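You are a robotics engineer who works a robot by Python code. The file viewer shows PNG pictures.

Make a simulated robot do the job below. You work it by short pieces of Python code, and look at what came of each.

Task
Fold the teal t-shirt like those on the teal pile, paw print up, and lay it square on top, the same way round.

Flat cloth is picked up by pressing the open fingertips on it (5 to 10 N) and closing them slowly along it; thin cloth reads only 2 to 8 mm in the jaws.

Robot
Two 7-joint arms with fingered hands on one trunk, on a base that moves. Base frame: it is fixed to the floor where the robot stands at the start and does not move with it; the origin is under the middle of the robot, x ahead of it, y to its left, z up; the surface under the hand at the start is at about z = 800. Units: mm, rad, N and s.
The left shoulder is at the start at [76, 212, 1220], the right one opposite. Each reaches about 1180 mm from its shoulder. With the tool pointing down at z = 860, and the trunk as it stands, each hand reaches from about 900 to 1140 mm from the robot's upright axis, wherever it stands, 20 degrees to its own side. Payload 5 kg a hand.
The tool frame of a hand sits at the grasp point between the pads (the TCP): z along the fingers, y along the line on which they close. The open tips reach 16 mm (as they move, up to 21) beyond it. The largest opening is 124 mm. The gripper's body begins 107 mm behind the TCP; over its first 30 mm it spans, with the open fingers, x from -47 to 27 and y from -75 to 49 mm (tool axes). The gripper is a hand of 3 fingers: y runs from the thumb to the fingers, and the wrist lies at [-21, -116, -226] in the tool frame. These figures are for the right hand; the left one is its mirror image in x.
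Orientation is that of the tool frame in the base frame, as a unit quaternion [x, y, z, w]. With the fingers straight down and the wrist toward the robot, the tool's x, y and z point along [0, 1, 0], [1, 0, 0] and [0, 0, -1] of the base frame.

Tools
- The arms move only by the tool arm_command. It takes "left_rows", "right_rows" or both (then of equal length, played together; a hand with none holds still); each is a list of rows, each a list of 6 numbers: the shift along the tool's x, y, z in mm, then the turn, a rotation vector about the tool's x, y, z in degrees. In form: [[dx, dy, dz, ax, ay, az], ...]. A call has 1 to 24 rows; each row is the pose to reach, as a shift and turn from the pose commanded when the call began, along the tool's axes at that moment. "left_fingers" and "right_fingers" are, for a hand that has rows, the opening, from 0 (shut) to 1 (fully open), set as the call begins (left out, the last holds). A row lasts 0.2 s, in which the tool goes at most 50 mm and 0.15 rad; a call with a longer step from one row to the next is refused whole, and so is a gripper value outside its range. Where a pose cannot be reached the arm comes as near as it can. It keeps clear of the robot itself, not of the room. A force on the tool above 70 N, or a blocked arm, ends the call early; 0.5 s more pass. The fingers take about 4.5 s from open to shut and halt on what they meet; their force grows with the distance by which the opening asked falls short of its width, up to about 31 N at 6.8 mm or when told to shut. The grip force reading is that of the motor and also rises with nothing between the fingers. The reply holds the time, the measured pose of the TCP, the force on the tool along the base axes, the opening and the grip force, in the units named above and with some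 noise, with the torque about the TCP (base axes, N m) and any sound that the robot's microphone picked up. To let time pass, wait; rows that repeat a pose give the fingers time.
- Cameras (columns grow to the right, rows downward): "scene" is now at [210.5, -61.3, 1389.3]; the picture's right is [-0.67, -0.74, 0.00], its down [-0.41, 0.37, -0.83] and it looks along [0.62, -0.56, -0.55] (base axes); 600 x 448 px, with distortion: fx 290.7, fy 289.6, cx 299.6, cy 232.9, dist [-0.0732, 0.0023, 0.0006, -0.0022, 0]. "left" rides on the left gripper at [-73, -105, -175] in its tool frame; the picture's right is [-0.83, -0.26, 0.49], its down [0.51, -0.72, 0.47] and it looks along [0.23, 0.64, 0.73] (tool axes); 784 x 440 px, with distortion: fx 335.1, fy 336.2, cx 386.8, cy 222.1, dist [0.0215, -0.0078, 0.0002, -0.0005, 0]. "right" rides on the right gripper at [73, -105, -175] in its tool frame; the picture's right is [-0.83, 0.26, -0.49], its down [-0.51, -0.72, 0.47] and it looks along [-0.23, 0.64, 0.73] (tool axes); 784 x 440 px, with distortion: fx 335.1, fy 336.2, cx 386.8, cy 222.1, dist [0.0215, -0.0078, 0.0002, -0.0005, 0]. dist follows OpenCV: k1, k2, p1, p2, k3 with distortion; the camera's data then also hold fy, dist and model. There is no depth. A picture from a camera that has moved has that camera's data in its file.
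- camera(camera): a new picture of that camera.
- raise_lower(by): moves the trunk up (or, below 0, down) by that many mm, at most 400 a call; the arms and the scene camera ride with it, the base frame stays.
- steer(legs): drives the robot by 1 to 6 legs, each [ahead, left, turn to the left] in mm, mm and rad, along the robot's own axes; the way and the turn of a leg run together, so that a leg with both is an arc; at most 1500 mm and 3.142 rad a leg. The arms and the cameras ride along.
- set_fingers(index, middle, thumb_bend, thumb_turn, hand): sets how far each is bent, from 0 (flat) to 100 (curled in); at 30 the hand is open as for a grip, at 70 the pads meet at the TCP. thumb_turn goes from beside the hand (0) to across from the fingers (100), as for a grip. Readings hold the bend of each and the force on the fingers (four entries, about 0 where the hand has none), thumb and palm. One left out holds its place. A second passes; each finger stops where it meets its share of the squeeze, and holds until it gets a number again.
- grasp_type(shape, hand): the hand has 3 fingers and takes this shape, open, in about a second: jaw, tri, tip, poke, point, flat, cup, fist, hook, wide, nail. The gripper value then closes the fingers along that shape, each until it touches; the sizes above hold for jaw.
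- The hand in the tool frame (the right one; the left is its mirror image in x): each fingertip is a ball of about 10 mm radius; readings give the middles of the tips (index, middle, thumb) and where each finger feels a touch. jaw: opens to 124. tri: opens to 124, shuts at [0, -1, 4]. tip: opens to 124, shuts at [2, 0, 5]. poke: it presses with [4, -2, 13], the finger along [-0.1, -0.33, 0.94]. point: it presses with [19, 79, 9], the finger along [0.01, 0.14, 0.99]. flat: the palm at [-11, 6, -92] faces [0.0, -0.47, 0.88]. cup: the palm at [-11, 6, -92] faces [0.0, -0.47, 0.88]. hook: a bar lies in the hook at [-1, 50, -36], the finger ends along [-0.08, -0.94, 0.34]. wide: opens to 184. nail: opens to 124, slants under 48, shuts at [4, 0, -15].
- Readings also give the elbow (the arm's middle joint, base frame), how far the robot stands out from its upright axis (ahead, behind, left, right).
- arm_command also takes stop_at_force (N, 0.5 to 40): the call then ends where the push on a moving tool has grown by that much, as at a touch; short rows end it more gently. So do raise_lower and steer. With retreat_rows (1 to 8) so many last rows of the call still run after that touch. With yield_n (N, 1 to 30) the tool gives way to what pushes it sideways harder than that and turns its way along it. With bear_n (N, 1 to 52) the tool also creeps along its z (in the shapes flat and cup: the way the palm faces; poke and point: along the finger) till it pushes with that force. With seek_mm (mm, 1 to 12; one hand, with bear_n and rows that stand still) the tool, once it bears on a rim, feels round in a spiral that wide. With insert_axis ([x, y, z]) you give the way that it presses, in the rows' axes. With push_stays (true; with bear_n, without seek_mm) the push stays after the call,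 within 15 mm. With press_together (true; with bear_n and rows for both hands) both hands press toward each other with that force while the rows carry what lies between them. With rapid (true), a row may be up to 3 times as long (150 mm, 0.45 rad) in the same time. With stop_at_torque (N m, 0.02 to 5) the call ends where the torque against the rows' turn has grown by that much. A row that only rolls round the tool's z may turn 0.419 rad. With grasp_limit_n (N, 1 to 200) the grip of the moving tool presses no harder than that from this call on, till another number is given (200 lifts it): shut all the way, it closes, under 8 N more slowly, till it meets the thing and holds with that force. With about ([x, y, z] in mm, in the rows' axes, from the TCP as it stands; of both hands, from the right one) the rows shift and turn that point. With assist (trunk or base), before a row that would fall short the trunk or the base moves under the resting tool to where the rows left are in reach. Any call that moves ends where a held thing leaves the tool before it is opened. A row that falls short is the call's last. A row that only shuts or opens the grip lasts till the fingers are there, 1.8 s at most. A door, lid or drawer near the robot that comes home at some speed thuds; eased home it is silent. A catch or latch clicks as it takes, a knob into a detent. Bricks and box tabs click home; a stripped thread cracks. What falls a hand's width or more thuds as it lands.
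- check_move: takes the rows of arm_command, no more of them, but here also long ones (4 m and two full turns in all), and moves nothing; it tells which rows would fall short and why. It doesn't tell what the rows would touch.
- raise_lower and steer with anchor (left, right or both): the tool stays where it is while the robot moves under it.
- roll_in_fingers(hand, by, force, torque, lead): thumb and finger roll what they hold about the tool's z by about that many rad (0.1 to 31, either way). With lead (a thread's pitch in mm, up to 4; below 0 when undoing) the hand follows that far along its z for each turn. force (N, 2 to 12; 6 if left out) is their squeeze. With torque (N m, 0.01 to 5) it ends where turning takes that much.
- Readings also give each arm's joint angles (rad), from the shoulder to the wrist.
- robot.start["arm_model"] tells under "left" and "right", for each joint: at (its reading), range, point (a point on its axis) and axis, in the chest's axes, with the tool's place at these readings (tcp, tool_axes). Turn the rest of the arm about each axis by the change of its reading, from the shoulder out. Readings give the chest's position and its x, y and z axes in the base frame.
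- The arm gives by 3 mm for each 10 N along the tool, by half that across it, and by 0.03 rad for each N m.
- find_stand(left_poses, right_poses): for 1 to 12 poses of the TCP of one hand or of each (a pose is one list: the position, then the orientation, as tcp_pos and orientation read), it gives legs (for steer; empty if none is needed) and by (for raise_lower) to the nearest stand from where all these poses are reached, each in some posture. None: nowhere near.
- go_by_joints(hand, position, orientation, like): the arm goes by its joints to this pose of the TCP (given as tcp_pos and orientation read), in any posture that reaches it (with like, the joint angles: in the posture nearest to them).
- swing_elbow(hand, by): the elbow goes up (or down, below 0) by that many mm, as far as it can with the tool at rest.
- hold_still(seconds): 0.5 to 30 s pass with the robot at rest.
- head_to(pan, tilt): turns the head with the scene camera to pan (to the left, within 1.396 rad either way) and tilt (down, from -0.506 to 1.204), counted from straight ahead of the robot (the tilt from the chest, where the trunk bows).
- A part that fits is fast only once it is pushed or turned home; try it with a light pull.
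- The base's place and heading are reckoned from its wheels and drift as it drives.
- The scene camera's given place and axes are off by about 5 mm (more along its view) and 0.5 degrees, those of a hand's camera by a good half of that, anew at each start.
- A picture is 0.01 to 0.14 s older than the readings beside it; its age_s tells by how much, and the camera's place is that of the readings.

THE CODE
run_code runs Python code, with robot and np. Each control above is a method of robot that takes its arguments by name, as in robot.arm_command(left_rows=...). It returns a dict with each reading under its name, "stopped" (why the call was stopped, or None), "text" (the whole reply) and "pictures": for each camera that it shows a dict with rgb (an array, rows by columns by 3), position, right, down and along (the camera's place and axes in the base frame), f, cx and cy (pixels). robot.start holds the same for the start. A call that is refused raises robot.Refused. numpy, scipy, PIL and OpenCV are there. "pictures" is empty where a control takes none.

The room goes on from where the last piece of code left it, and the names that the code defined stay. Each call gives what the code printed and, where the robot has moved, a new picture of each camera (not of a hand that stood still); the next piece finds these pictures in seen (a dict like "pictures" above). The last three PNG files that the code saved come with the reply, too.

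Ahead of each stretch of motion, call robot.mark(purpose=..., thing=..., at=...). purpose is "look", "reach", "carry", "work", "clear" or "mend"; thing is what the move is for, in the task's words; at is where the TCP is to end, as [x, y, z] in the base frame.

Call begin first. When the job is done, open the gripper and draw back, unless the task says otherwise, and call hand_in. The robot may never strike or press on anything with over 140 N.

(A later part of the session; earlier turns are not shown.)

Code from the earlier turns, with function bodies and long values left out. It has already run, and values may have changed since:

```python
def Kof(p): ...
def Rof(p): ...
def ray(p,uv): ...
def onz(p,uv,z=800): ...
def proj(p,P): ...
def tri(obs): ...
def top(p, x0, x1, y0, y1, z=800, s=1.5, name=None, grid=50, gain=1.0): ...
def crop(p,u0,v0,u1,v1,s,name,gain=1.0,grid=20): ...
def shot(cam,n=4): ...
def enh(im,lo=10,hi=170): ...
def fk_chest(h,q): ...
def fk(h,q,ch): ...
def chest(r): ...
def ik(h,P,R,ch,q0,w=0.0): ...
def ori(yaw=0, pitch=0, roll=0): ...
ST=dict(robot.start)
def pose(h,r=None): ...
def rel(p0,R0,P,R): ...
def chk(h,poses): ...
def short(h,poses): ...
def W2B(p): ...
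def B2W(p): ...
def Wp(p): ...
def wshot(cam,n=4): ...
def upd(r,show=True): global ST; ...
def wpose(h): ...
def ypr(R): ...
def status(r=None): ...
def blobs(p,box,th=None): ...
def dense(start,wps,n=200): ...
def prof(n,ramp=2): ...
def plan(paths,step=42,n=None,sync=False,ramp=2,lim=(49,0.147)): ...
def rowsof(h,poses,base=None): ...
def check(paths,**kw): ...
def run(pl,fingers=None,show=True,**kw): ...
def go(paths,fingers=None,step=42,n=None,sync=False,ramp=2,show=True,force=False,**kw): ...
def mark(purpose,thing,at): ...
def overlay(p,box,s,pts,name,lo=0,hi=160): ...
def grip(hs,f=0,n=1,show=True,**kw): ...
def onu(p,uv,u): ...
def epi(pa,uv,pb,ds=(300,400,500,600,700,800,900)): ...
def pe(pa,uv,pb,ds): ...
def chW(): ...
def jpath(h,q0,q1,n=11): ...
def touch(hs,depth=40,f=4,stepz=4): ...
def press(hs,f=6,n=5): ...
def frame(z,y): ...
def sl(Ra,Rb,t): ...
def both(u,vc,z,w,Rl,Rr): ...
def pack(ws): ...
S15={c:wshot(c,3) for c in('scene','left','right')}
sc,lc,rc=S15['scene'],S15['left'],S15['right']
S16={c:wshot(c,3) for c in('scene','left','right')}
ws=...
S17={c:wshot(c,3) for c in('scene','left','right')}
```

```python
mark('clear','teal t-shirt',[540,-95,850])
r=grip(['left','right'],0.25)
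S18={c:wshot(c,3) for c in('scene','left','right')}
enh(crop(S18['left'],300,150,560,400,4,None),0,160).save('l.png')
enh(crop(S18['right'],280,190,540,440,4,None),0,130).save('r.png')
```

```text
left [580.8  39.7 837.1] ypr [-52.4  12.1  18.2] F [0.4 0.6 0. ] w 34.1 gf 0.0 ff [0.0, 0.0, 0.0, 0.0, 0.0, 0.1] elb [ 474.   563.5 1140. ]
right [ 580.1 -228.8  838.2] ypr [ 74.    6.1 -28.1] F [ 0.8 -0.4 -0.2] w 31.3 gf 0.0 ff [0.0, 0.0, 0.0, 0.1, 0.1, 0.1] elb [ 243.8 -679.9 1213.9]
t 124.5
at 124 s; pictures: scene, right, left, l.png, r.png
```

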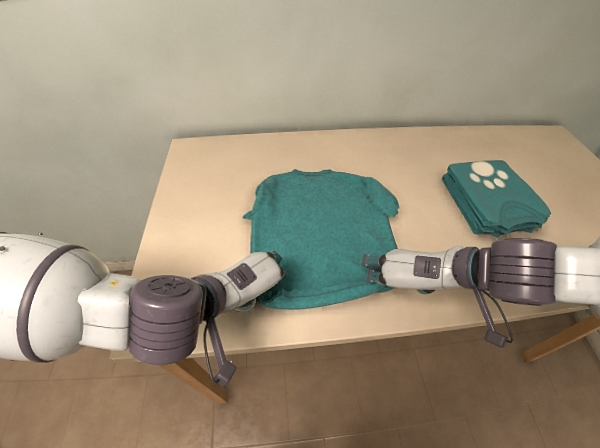

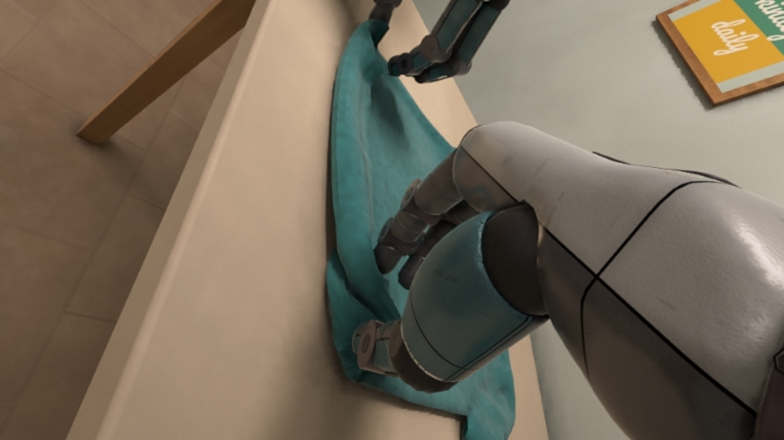

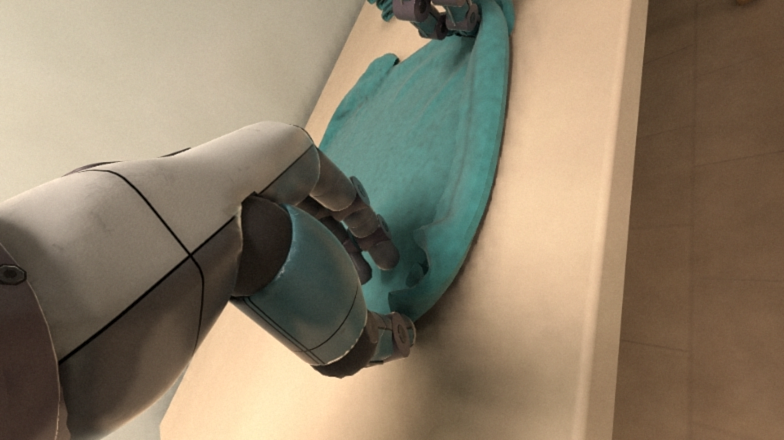

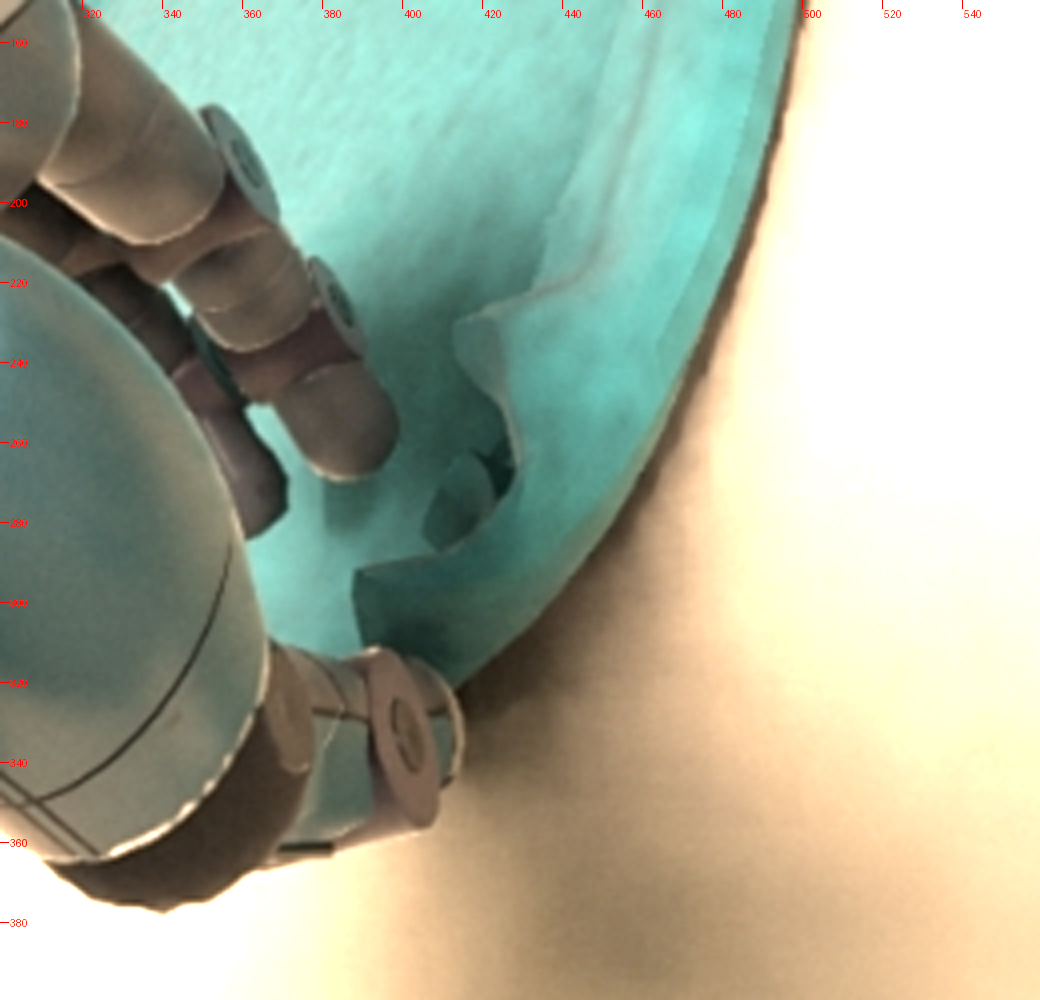

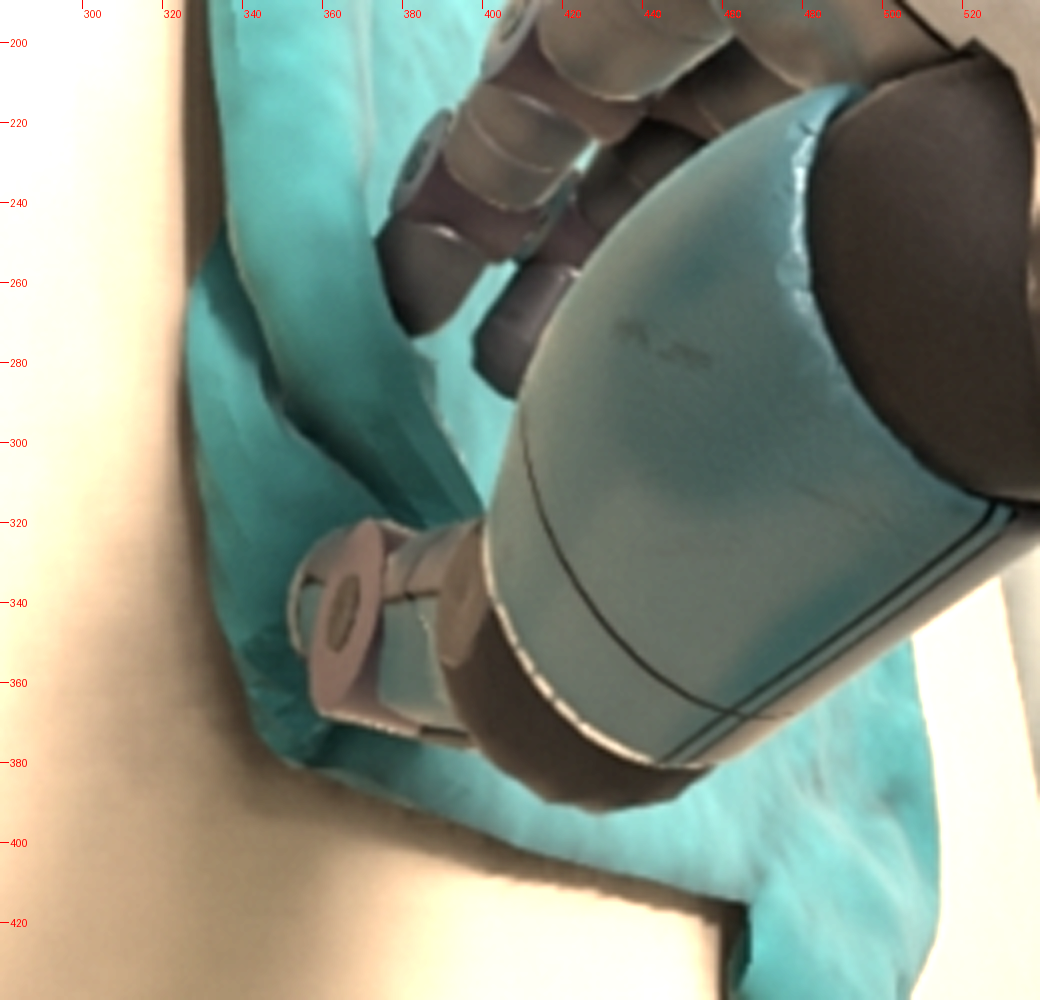

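```python
Rl=wpose('left')[1]; Rr=wpose('right')[1]
pa={'left':[([550,58,830],ori(-55,10,14)),([505,90,832],ori(-62,8,8)),([500,130,900],ori(-62,5,3))],
    'right':[([550,-242,832],ori(75,5,-22)),([500,-268,834],ori(78,3,-14)),([500,-320,900],ori(72,3,-5))]}
mark('clear','teal t-shirt',[500,130,900])
r=go(pa,step=18,sync=True)
S19={c:wshot(c,3) for c in('scene','left','right')}
enh(top(S19['scene'],470,1130,-450,260,z=805,s=1.6,grid=50),0,190).save('t.png')
```

```text
12 rows: left hand would fall short: row 1, 2, 3, 4, 5, 6, 7, 8, 9, 10, 11, 12 (row 1: joint 4 at its end (1 is at the shoulder); short by 6.0 mm and 0.017 rad; the last pose is in reach with the trunk moved by 100.0 mm; with assist the robot looks for a place from which the rows are in reach)
Traceback (most recent call last):
  File "code52", line 6, in <module>
    r=go(pa,step=18,sync=True)
  File "code10", line 48, in go
    if not ok and not force: raise RuntimeError('not in reach')
                             ^^^^^^^^^^^^^^^^^^^^^^^^^^^^^^^^^^
RuntimeError: not in reach
at 124 s; pictures: scene
```

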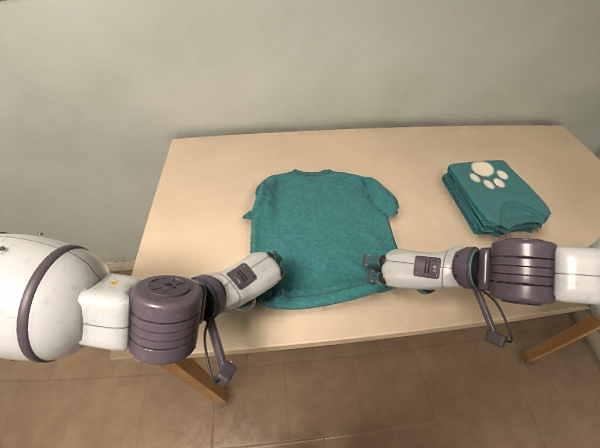

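```python
pa={'left':[([552,56,829],ori(-66,10,2)),([505,85,830],ori(-80,8,-12)),([510,130,900],ori(-82,5,-18))],
    'right':[([550,-242,831],ori(78,5,-18)),([500,-268,832],ori(84,3,-5)),([510,-320,900],ori(80,3,5))]}
if check(pa,step=18,sync=True):
    mark('clear','teal t-shirt',[510,130,900])
    r=run(plan(pa,step=18,sync=True))
    S19={c:wshot(c,3) for c in('scene','left','right')}
    enh(top(S19['scene'],470,1130,-450,260,z=805,s=1.6,grid=50),0,190).save('t.png')
```

```text
22 rows: every row is in reach
left [508.7 129.8 901.5] ypr [-81.9   5.1 -17.9] F [-0.4  0.7 -0.9] w 34.1 gf 0.1 ff [0.0, 0.0, 0.0, 0.0, 0.0, 0.1] elb [ 372.4  641.3 1239.1]
right [ 510.2 -319.8  899.7] ypr [80.   2.9  4.9] F [ 0.1  0.8 -0.4] w 31.3 gf 0.1 ff [0.0, 0.0, 0.1, 0.0, 0.0, 0.0] elb [ 159.  -687.8 1185.1]
t 129.4
at 129 s; pictures: scene, right, left, t.png
```

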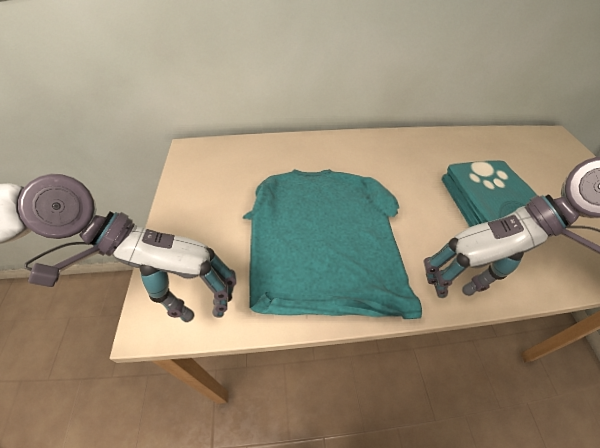

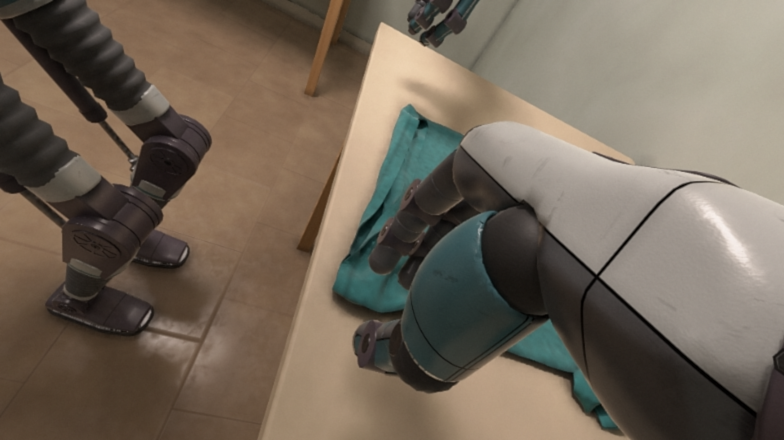

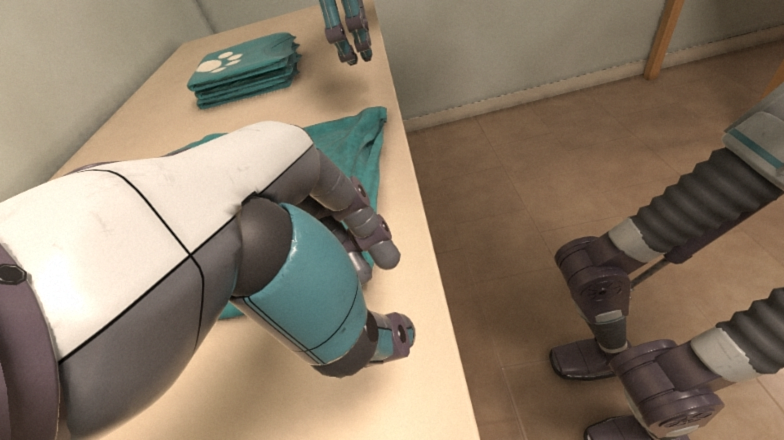

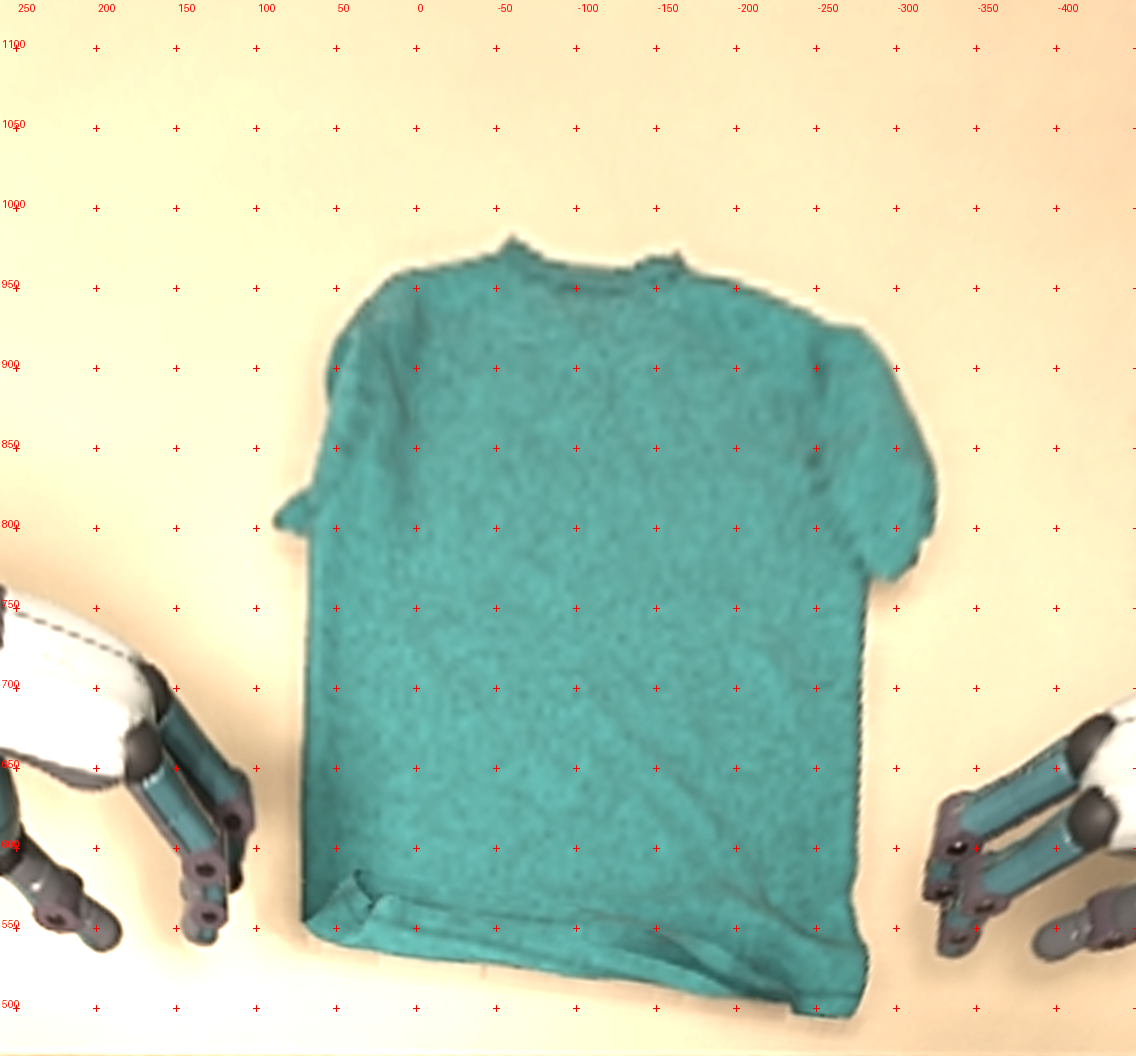

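```python
print(ST['right_joint angles'],ST['left_joint angles'])
print('R near'); check({'right':[([560,-100,920],ori(80)),([580,40,850],ori(70)),([500,70,840],ori(80)),([500,0,900],ori(85)),([500,-65,840],ori(90))]})
print('L far'); check({'left':[([800,150,950],ori(-70)),([915,40,825],ori(-90)),([915,-20,880],ori(-90)),([915,-70,840],ori(-90))]})
print('L near'); check({'left':[([580,40,850],ori(-60)),([500,70,840],ori(-80)),([500,0,900],ori(-85)),([500,-65,840],ori(-90))]})
print('R far'); check({'right':[([800,-150,950],ori(70)),([915,40,825],ori(90)),([915,-20,880],ori(90)),([915,-70,840],ori(90))]})
enh(crop(S19['scene'],235,270,435,330,7,None),10,170).save('s.png')
enh(crop(S19['right'],320,90,480,320,5,None),10,130).save('r.png')
```

```text
[-0.298, 1.492, 0.569, 2.26, 1.988, -1.014, -0.939] [2.238, 1.168, -2.08, 2.293, 2.087, -0.712, -0.611]
R near
20 rows: every row is in reach
L far
20 rows: every row is in reach
L near
15 rows: every row is in reach
R far
23 rows: every row is in reach
at 129 s; pictures: scene, s.png, r.png
```

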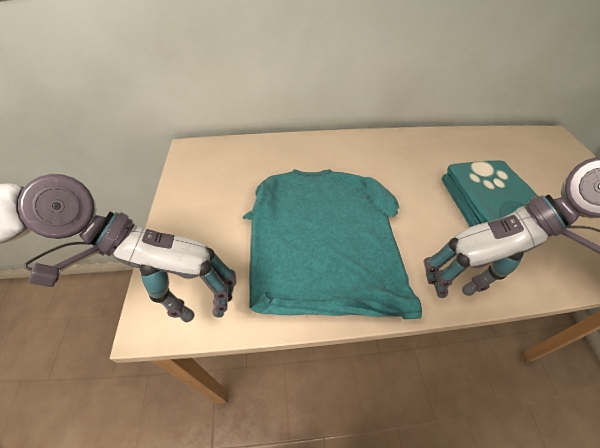

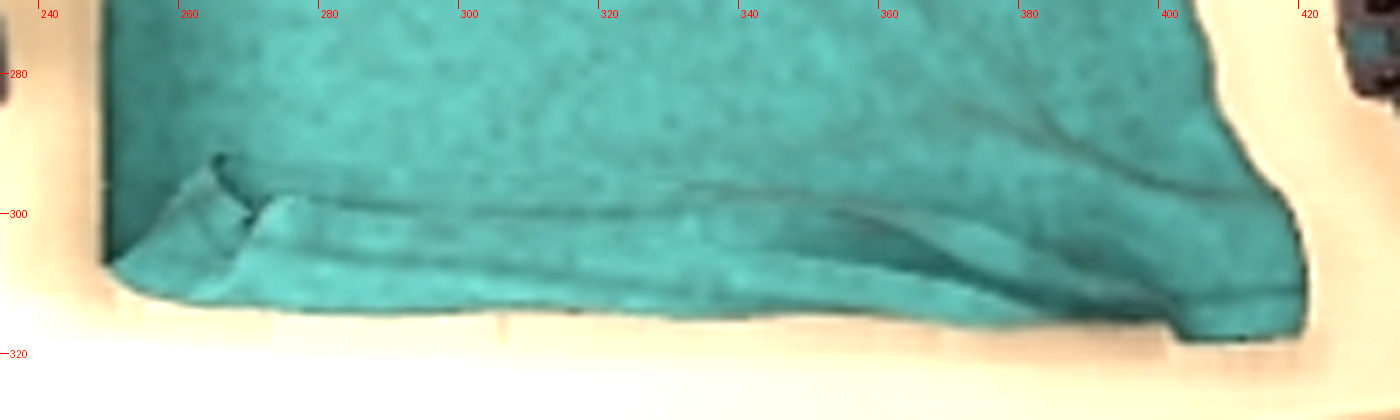

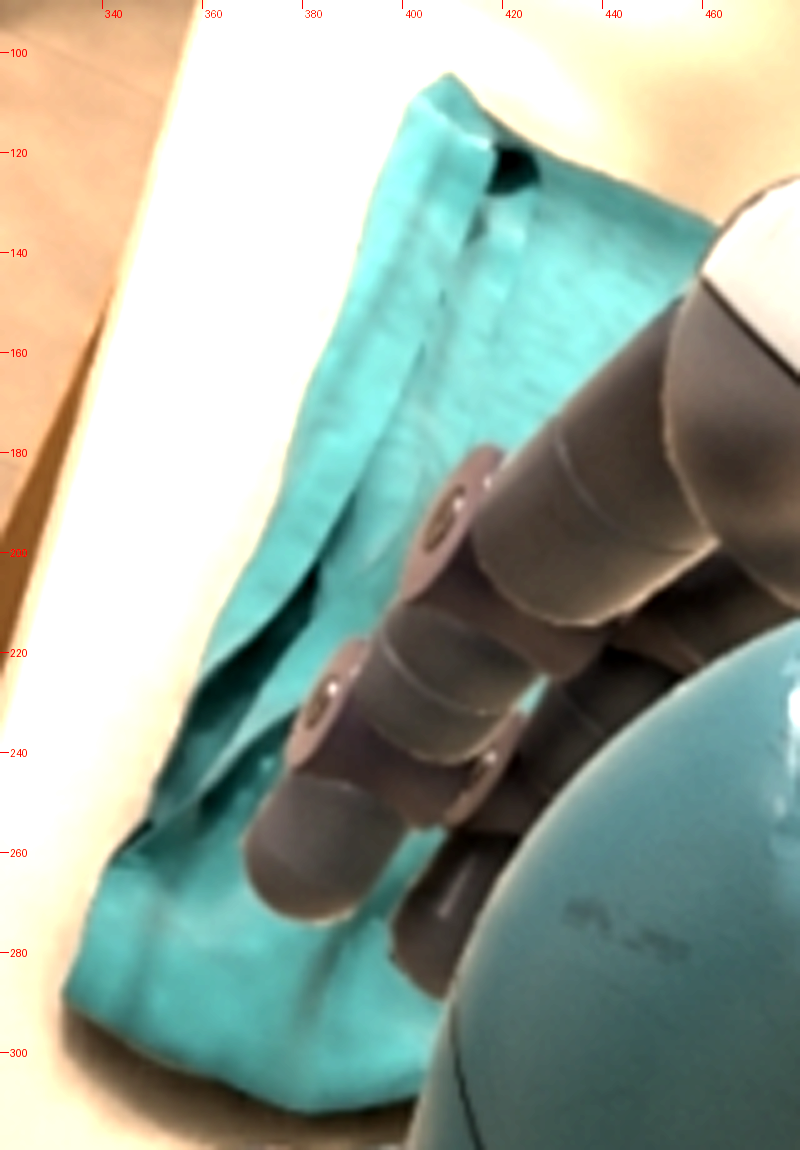

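```python
pa={'left':[([590,140,895],ori(-60,0,0))],'right':[([720,-230,950],ori(80)),([905,-40,925],ori(85))]}
mark('reach','teal t-shirt left shoulder and hem corner',[905,-40,925])
r=go(pa,fingers={'left':0.3,'right':0.4},step=38)
print(ST['right_joint angles'])
S20={c:wshot(c,4) for c in('scene','left','right')}
enh(crop(S20['left'],400,160,620,360,5,None),10,170).save('l.png')
enh(crop(S20['right'],130,100,430,330,4,None),10,150).save('r.png')
```

```text
16 rows: every row is in reach
left [590.2 140.5 894.2] ypr [-60.3  -0.3  -0.2] F [ 0.1  0.3 -0.2] w 38.1 gf 0.1 ff [0.0, 0.0, 0.0, 0.0, 0.0, 0.0] elb [ 379.   637.1 1250.9]
right [904.5 -39.3 924.4] ypr [85.  -0.2  0.1] F [0.4 0.1 0.1] w 48.4 gf 0.1 ff [0.1, 0.1, 0.1, 0.1, 0.1, 0.0] elb [ 551.9 -356.4  999.1]
t 135.0
[1.503, 0.36, -0.695, 1.33, 1.337, -1.552, -0.819]
at 135 s; pictures: scene, right, left, l.png, r.png
```

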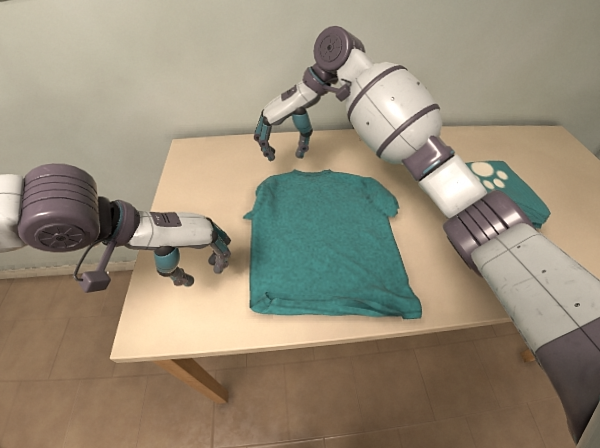

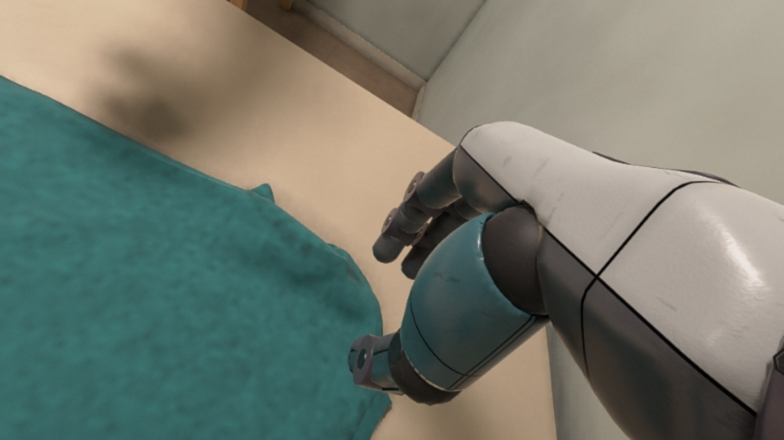

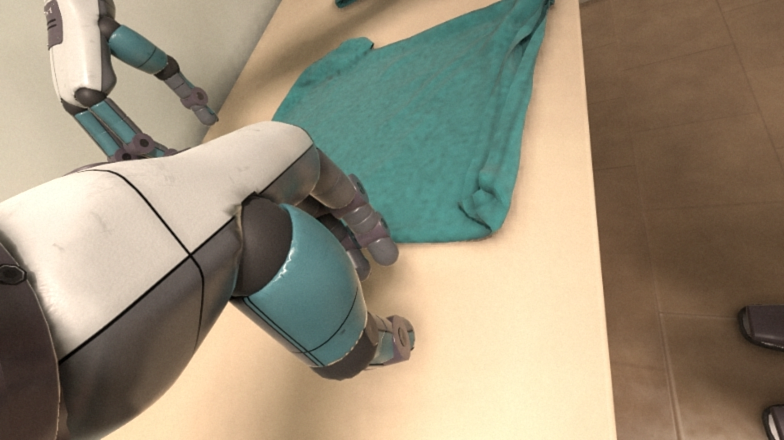

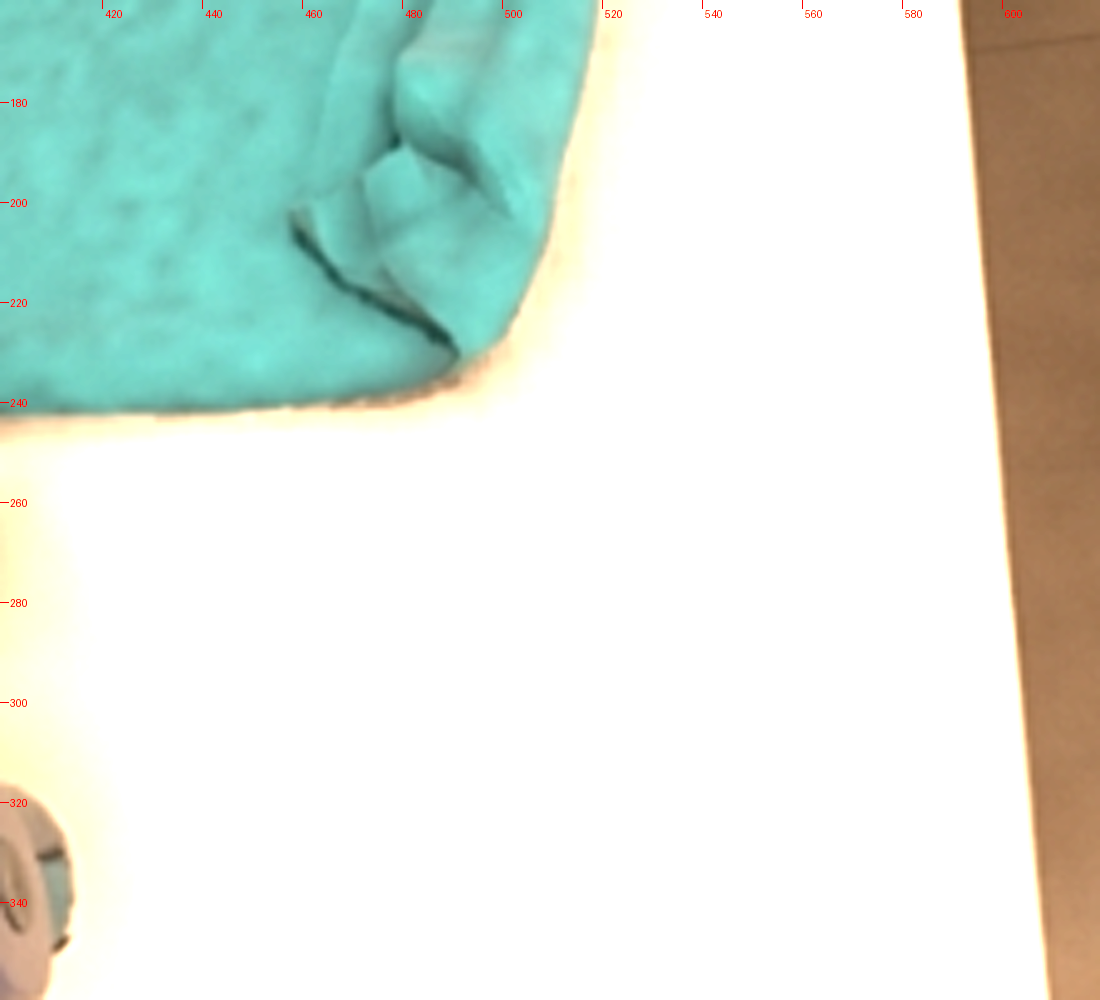

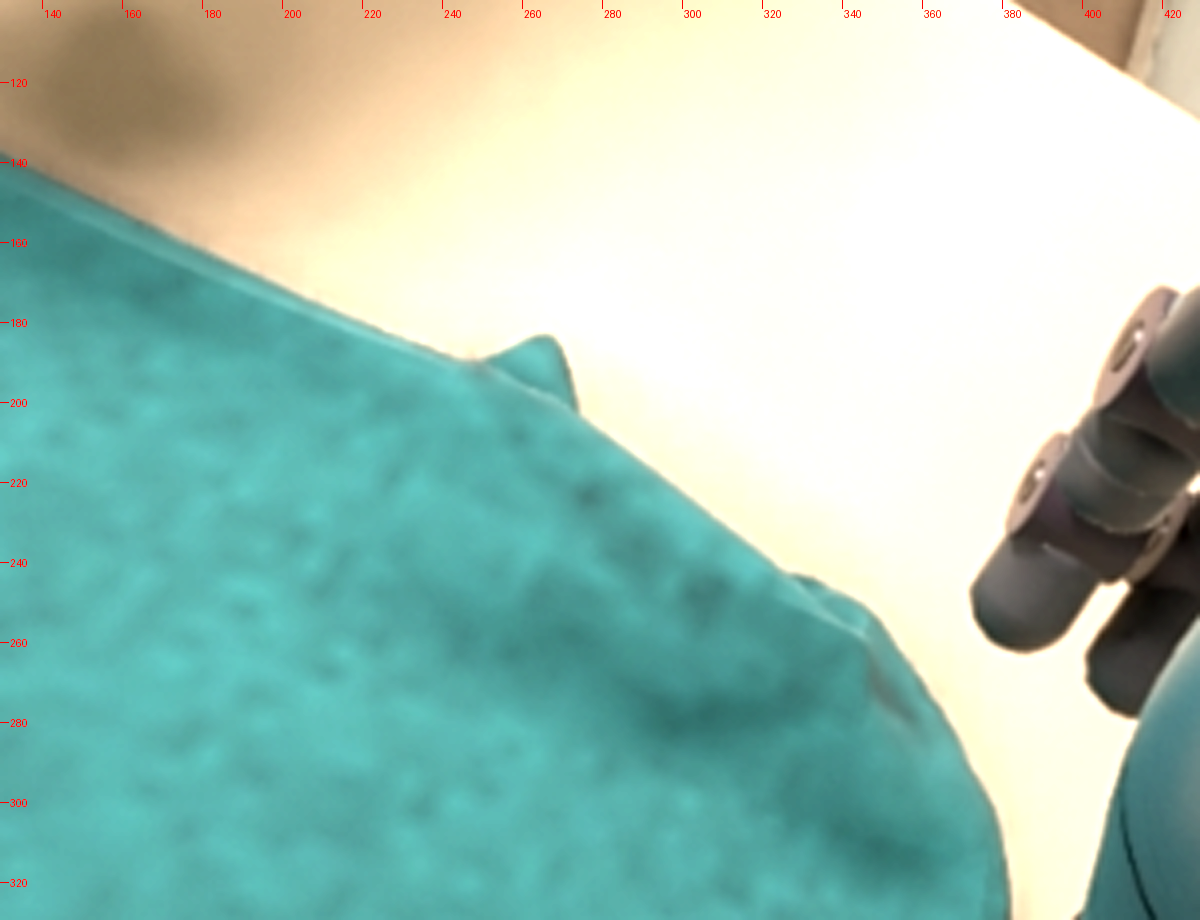

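```python
sc,lc,rc=S20['scene'],S20['left'],S20['right']
print('tip',tri([(sc,(265,292)),(lc,(458,202))]))
print('valley',tri([(sc,(270.5,301)),(lc,(480,189))]))
print('foldend',tri([(sc,(250,307.5)),(lc,(491,231))]))
print('sleeve tip',tri([(sc,(243,216)),(rc,(266,183))]))
print('pit',tri([(sc,(251.5,220)),(rc,(248,190))]))
print('collar pt',tri([(sc,(294.5,169.5)),(rc,(392,402))]))
enh(top(lc,480,660,-100,110,z=810,s=5,grid=20),10,170).save('l.png')
enh(top(rc,760,1000,-100,120,z=815,s=4,grid=20),10,150).save('r.png')
```

```text
tip (array([573.5,  36.4, 828. ]), [0.1268953805178178, 0.12689538051769142])
valley (array([553.7,  26. , 827.8]), [0.8461259221281856, 0.8461259221281878])
foldend (array([543.4,  66.9, 826.8]), [0.06131185112692818, 0.06131185112712261])
sleeve tip (array([799.9,  83.8, 809.3]), [4.395799113297784, 4.395799113297866])
pit (array([787.9,  64.6, 807.7]), [1.7010247410389325, 1.7010247410388695])
collar pt (array([995.3, -65.7, 789.1]), [4.079215399491305, 4.079215399491356])
at 135 s; pictures: l.png, r.png
```

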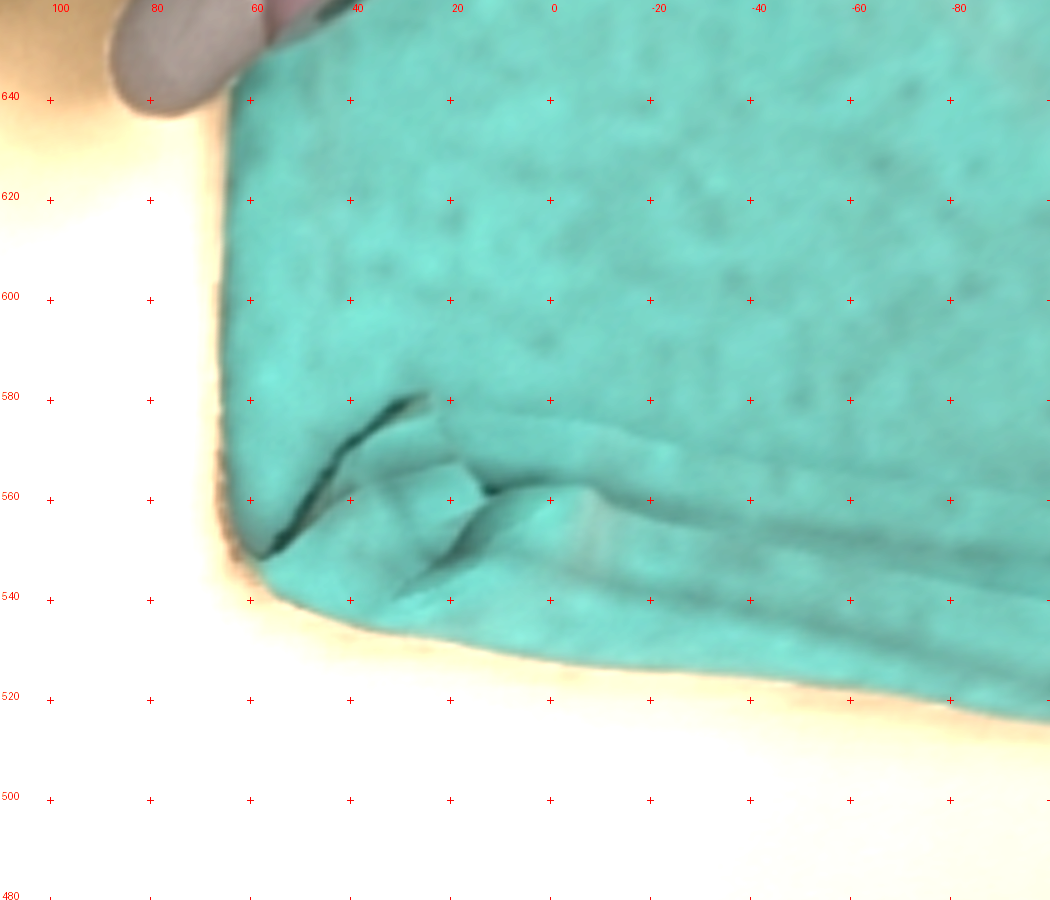

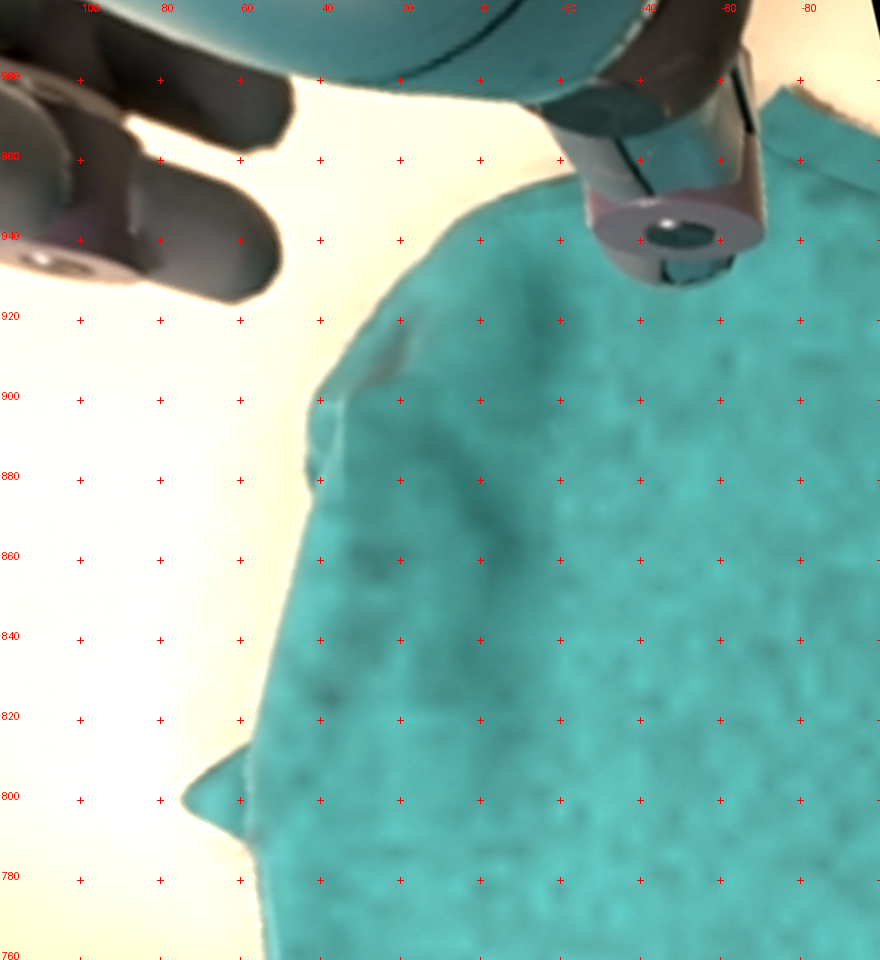

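```python
pa={'left':[([605,10,885],ori(-85,0,0)),([606,-28,836],ori(-90,1,0))],'right':[([790,-52,880],ori(88)),([765,-55,836],ori(90,1))]}
mark('reach','teal t-shirt hem',[606,-28,822])
r=go(pa,fingers={'left':1.0,'right':1.0},step=22,sync=True)
r=upd(robot.arm_command(right_rows=[[0]*6]*8,bear_n=6,push_stays=True))
S21={c:wshot(c,2) for c in('scene','left')}
```

```text
12 rows: every row is in reach
left [606.7 -28.8 836. ] ypr [-89.9   0.8  -0.2] F [-0.2  0.6 -0.4] w 117.2 gf 0.1 ff [0.0, 0.0, 0.0, 0.1, 0.0, 0.0] elb [ 548.3  487.1 1240.1]
right [765.5 -55.6 835.2] ypr [90.2  1.2 -0. ] F [0.1 0.2 0.6] w 116.2 gf 0.0 ff [0.0, 0.0, 0.0, 0.1, 0.0, 0.0] elb [ 452.  -428.8  916.9]
t 137.7
left [606.6 -28.4 836.4] ypr [-89.8   0.8  -0.1] F [-0.4  0.4 -0.2] w 117.2 gf 0.1 ff [0.1, 0.0, 0.1, 0.1, 0.0, 0.0] elb [ 548.1  488.1 1240. ]
right [764.9 -54.7 818.1] ypr [90.2  1.2 -0. ] F [-0.1  0.5  0.9] w 116.2 gf 0.1 ff [0.0, 0.0, 0.0, 0.1, 0.0, 0.0] elb [ 447.2 -428.6  911.1]
t 140.2
at 143 s; pictures: scene, right, left
```

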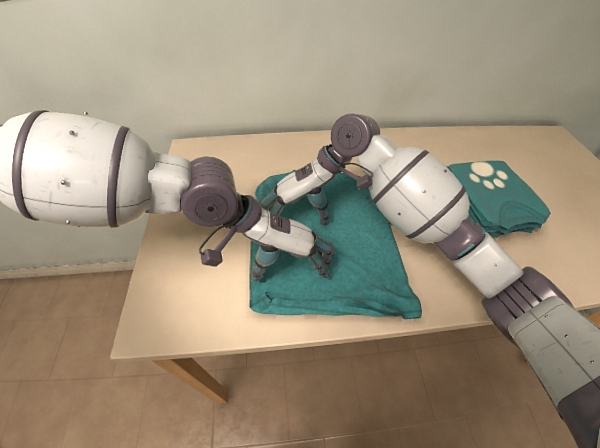

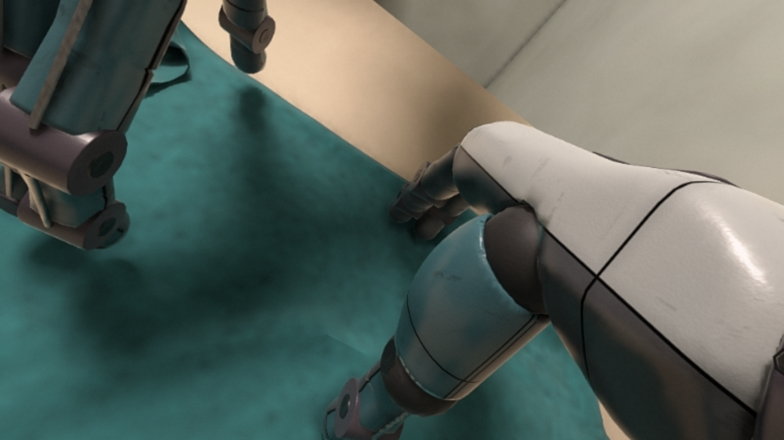

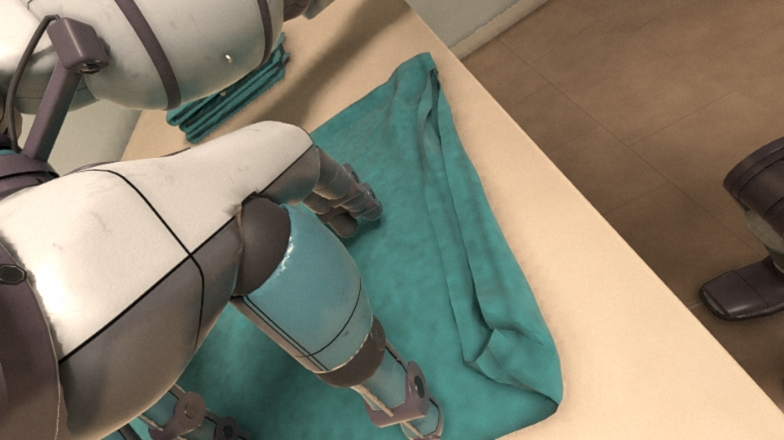

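```python
mark('work','teal t-shirt hem',[500,-28,820])
r=upd(robot.swing_elbow(hand='right',by=150))
r=upd(robot.arm_command(right_rows=[[0]*6]*6,bear_n=6,push_stays=True))
r=upd(robot.arm_command(left_rows=[[0,0,4,0,0,0],[0,0,8,0,0,0]]+[[0,0,10,0,0,0]]*5,bear_n=3))
```

```text
left [606.2 -28.6 836.4] ypr [-89.8   0.8  -0.1] F [ 0.2  0.4 -0.5] w 117.2 gf 0.1 ff [0.0, 0.0, 0.0, 0.0, 0.0, 0.1] elb [ 548.4  487.  1240. ]
right [765.8 -54.7 817. ] ypr [90.   1.  -0.2] F [ 0.3 -1.1  6.2] w 111.3 gf 0.0 ff [0.1, 0.1, 0.1, 0.0, 0.0, 0.0] elb [ 494.5 -506.8 1063. ]
t 145.4
left [606.2 -28.2 836.6] ypr [-89.8   0.8  -0.1] F [ 0.3  0.3 -0.7] w 117.2 gf 0.1 ff [0.0, 0.0, 0.0, 0.0, 0.0, 0.1] elb [ 548.1  488.  1240. ]
right [765.7 -54.6 816.7] ypr [90.1  1.2 -0.2] F [ 0.9 -0.5  5.9] w 110.0 gf 0.2 ff [0.0, 0.1, 0.1, 0.0, 0.0, 0.0] elb [ 494.5 -506.8 1063. ]
t 147.2
left [606.4 -29.1 818.9] ypr [-89.8   1.1   0.1] F [0.6 1.1 3.1] w 117.2 gf 0.1 ff [0.1, 0.1, 0.0, 0.0, 0.0, 0.1] elb [ 550.3  486.2 1228.2]
right [766.1 -54.6 816.9] ypr [90.1  1.  -0.2] F [0.1 0.  6.1] w 111.6 gf 0.1 ff [0.0, 0.0, 0.0, 0.1, 0.0, 0.1] elb [ 495.3 -506.7 1062.8]
t 149.6
at 150 s; pictures: scene, left
```

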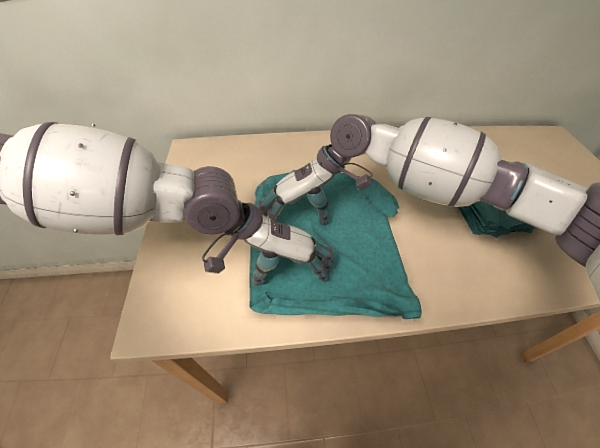

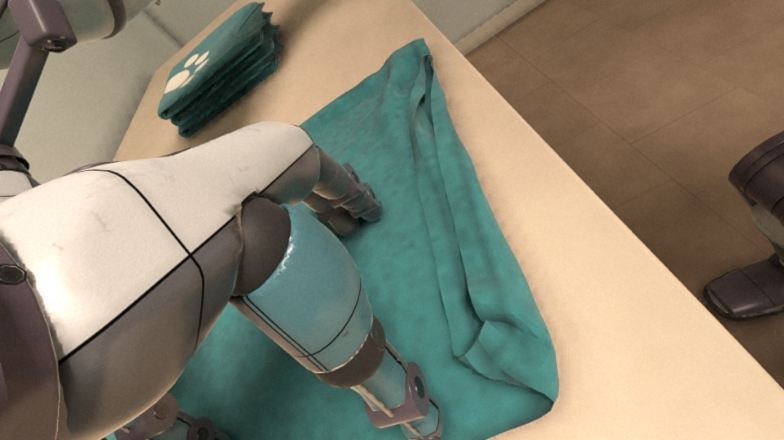

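```python
Rl=ori(-90,1,0)
r=go({'left':[([590,-28,821],Rl),([540,-24,821.5],Rl),([497,-22,822],Rl)]},step=8,ramp=1)
S22={c:wshot(c,3) for c in('scene','left')}
enh(crop(S22['left'],280,0,560,440,3,None),10,170).save('l.png')
```

```text
15 rows: every row is in reach
left [496.9 -21.2 821.5] ypr [-90.1   0.8  -0.2] F [ 0.2  0.2 -0.3] w 122.5 gf 0.1 ff [0.0, 0.1, 0.1, 0.0, 0.0, 0.0] elb [ 530.7  511.8 1202.2]
right [765.9 -54.7 816.7] ypr [90.1  1.2 -0.2] F [-0.5 -0.1  5.8] w 111.0 gf 0.1 ff [0.0, 0.0, 0.0, 0.1, 0.0, 0.1] elb [ 495.3 -506.7 1062.8]
t 156.7
at 160 s; pictures: scene, left, l.png
```

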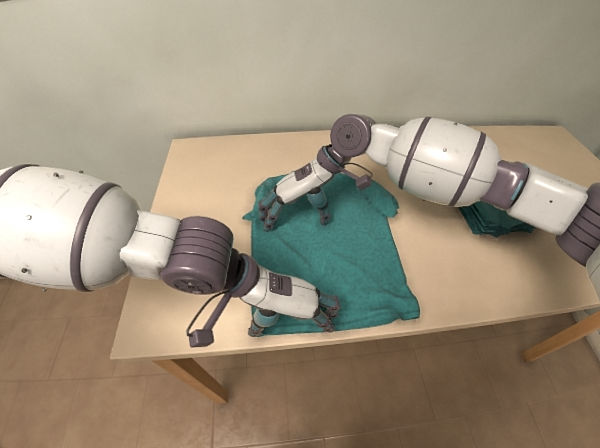

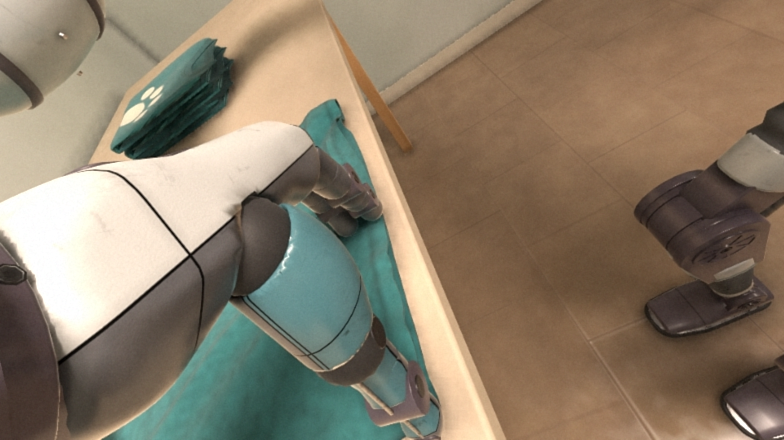

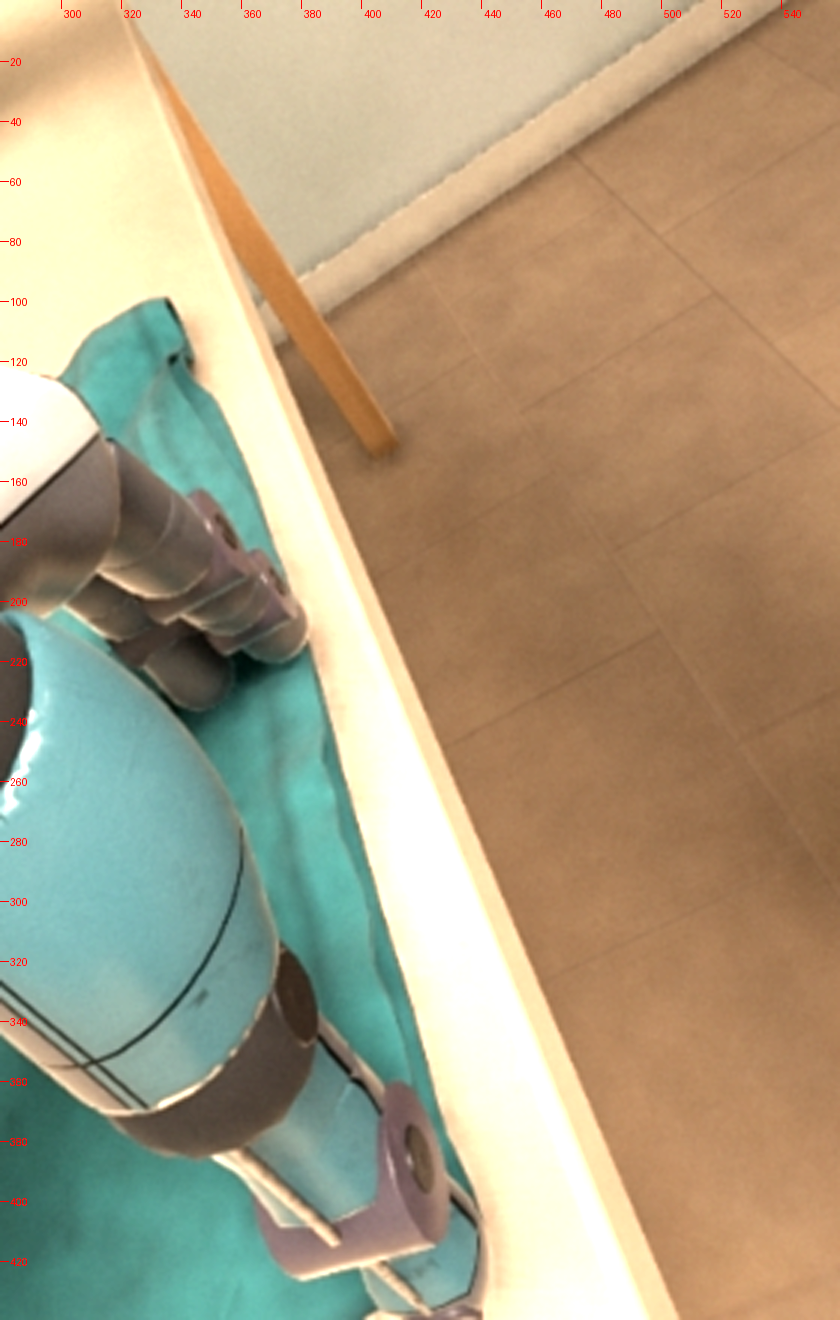

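```python
pa={'left':[([500,-12,865],ori(-90,1)),([570,130,915],ori(-78)),([770,185,885],ori(-55))],
    'right':[([765,-57,860],ori(90,1)),([720,-90,915],ori(90)),([560,-60,910],ori(90))]}
mark('reach','teal t-shirt left sleeve',[770,185,885])
r=go(pa,fingers={'left':0.35,'right':0.35},step=36,sync=True)
S23={c:wshot(c,4) for c in('scene','left','right')}
enh(crop(S23['left'],330,110,560,300,5,None),10,170).save('l.png')
enh(top(S23['scene'],450,1030,-380,200,z=805,s=1.8,grid=50),0,190).save('t.png')
```

```text
14 rows: every row is in reach
left [770.  185.1 884.3] ypr [-54.9  -0.1  -0.1] F [ 0.2  0.3 -0.6] w 44.0 gf 0.1 ff [0.0, 0.0, 0.0, 0.0, 0.0, 0.0] elb [ 439.7  598.  1262. ]
right [559.3 -59.6 907. ] ypr [90.1  0.2  0.1] F [0.4 0.5 0.1] w 43.4 gf 0.0 ff [0.0, 0.0, 0.0, 0.1, 0.0, 0.0] elb [ 423.8 -589.1 1107.1]
t 164.6
at 165 s; pictures: scene, right, left, l.png, t.png
```

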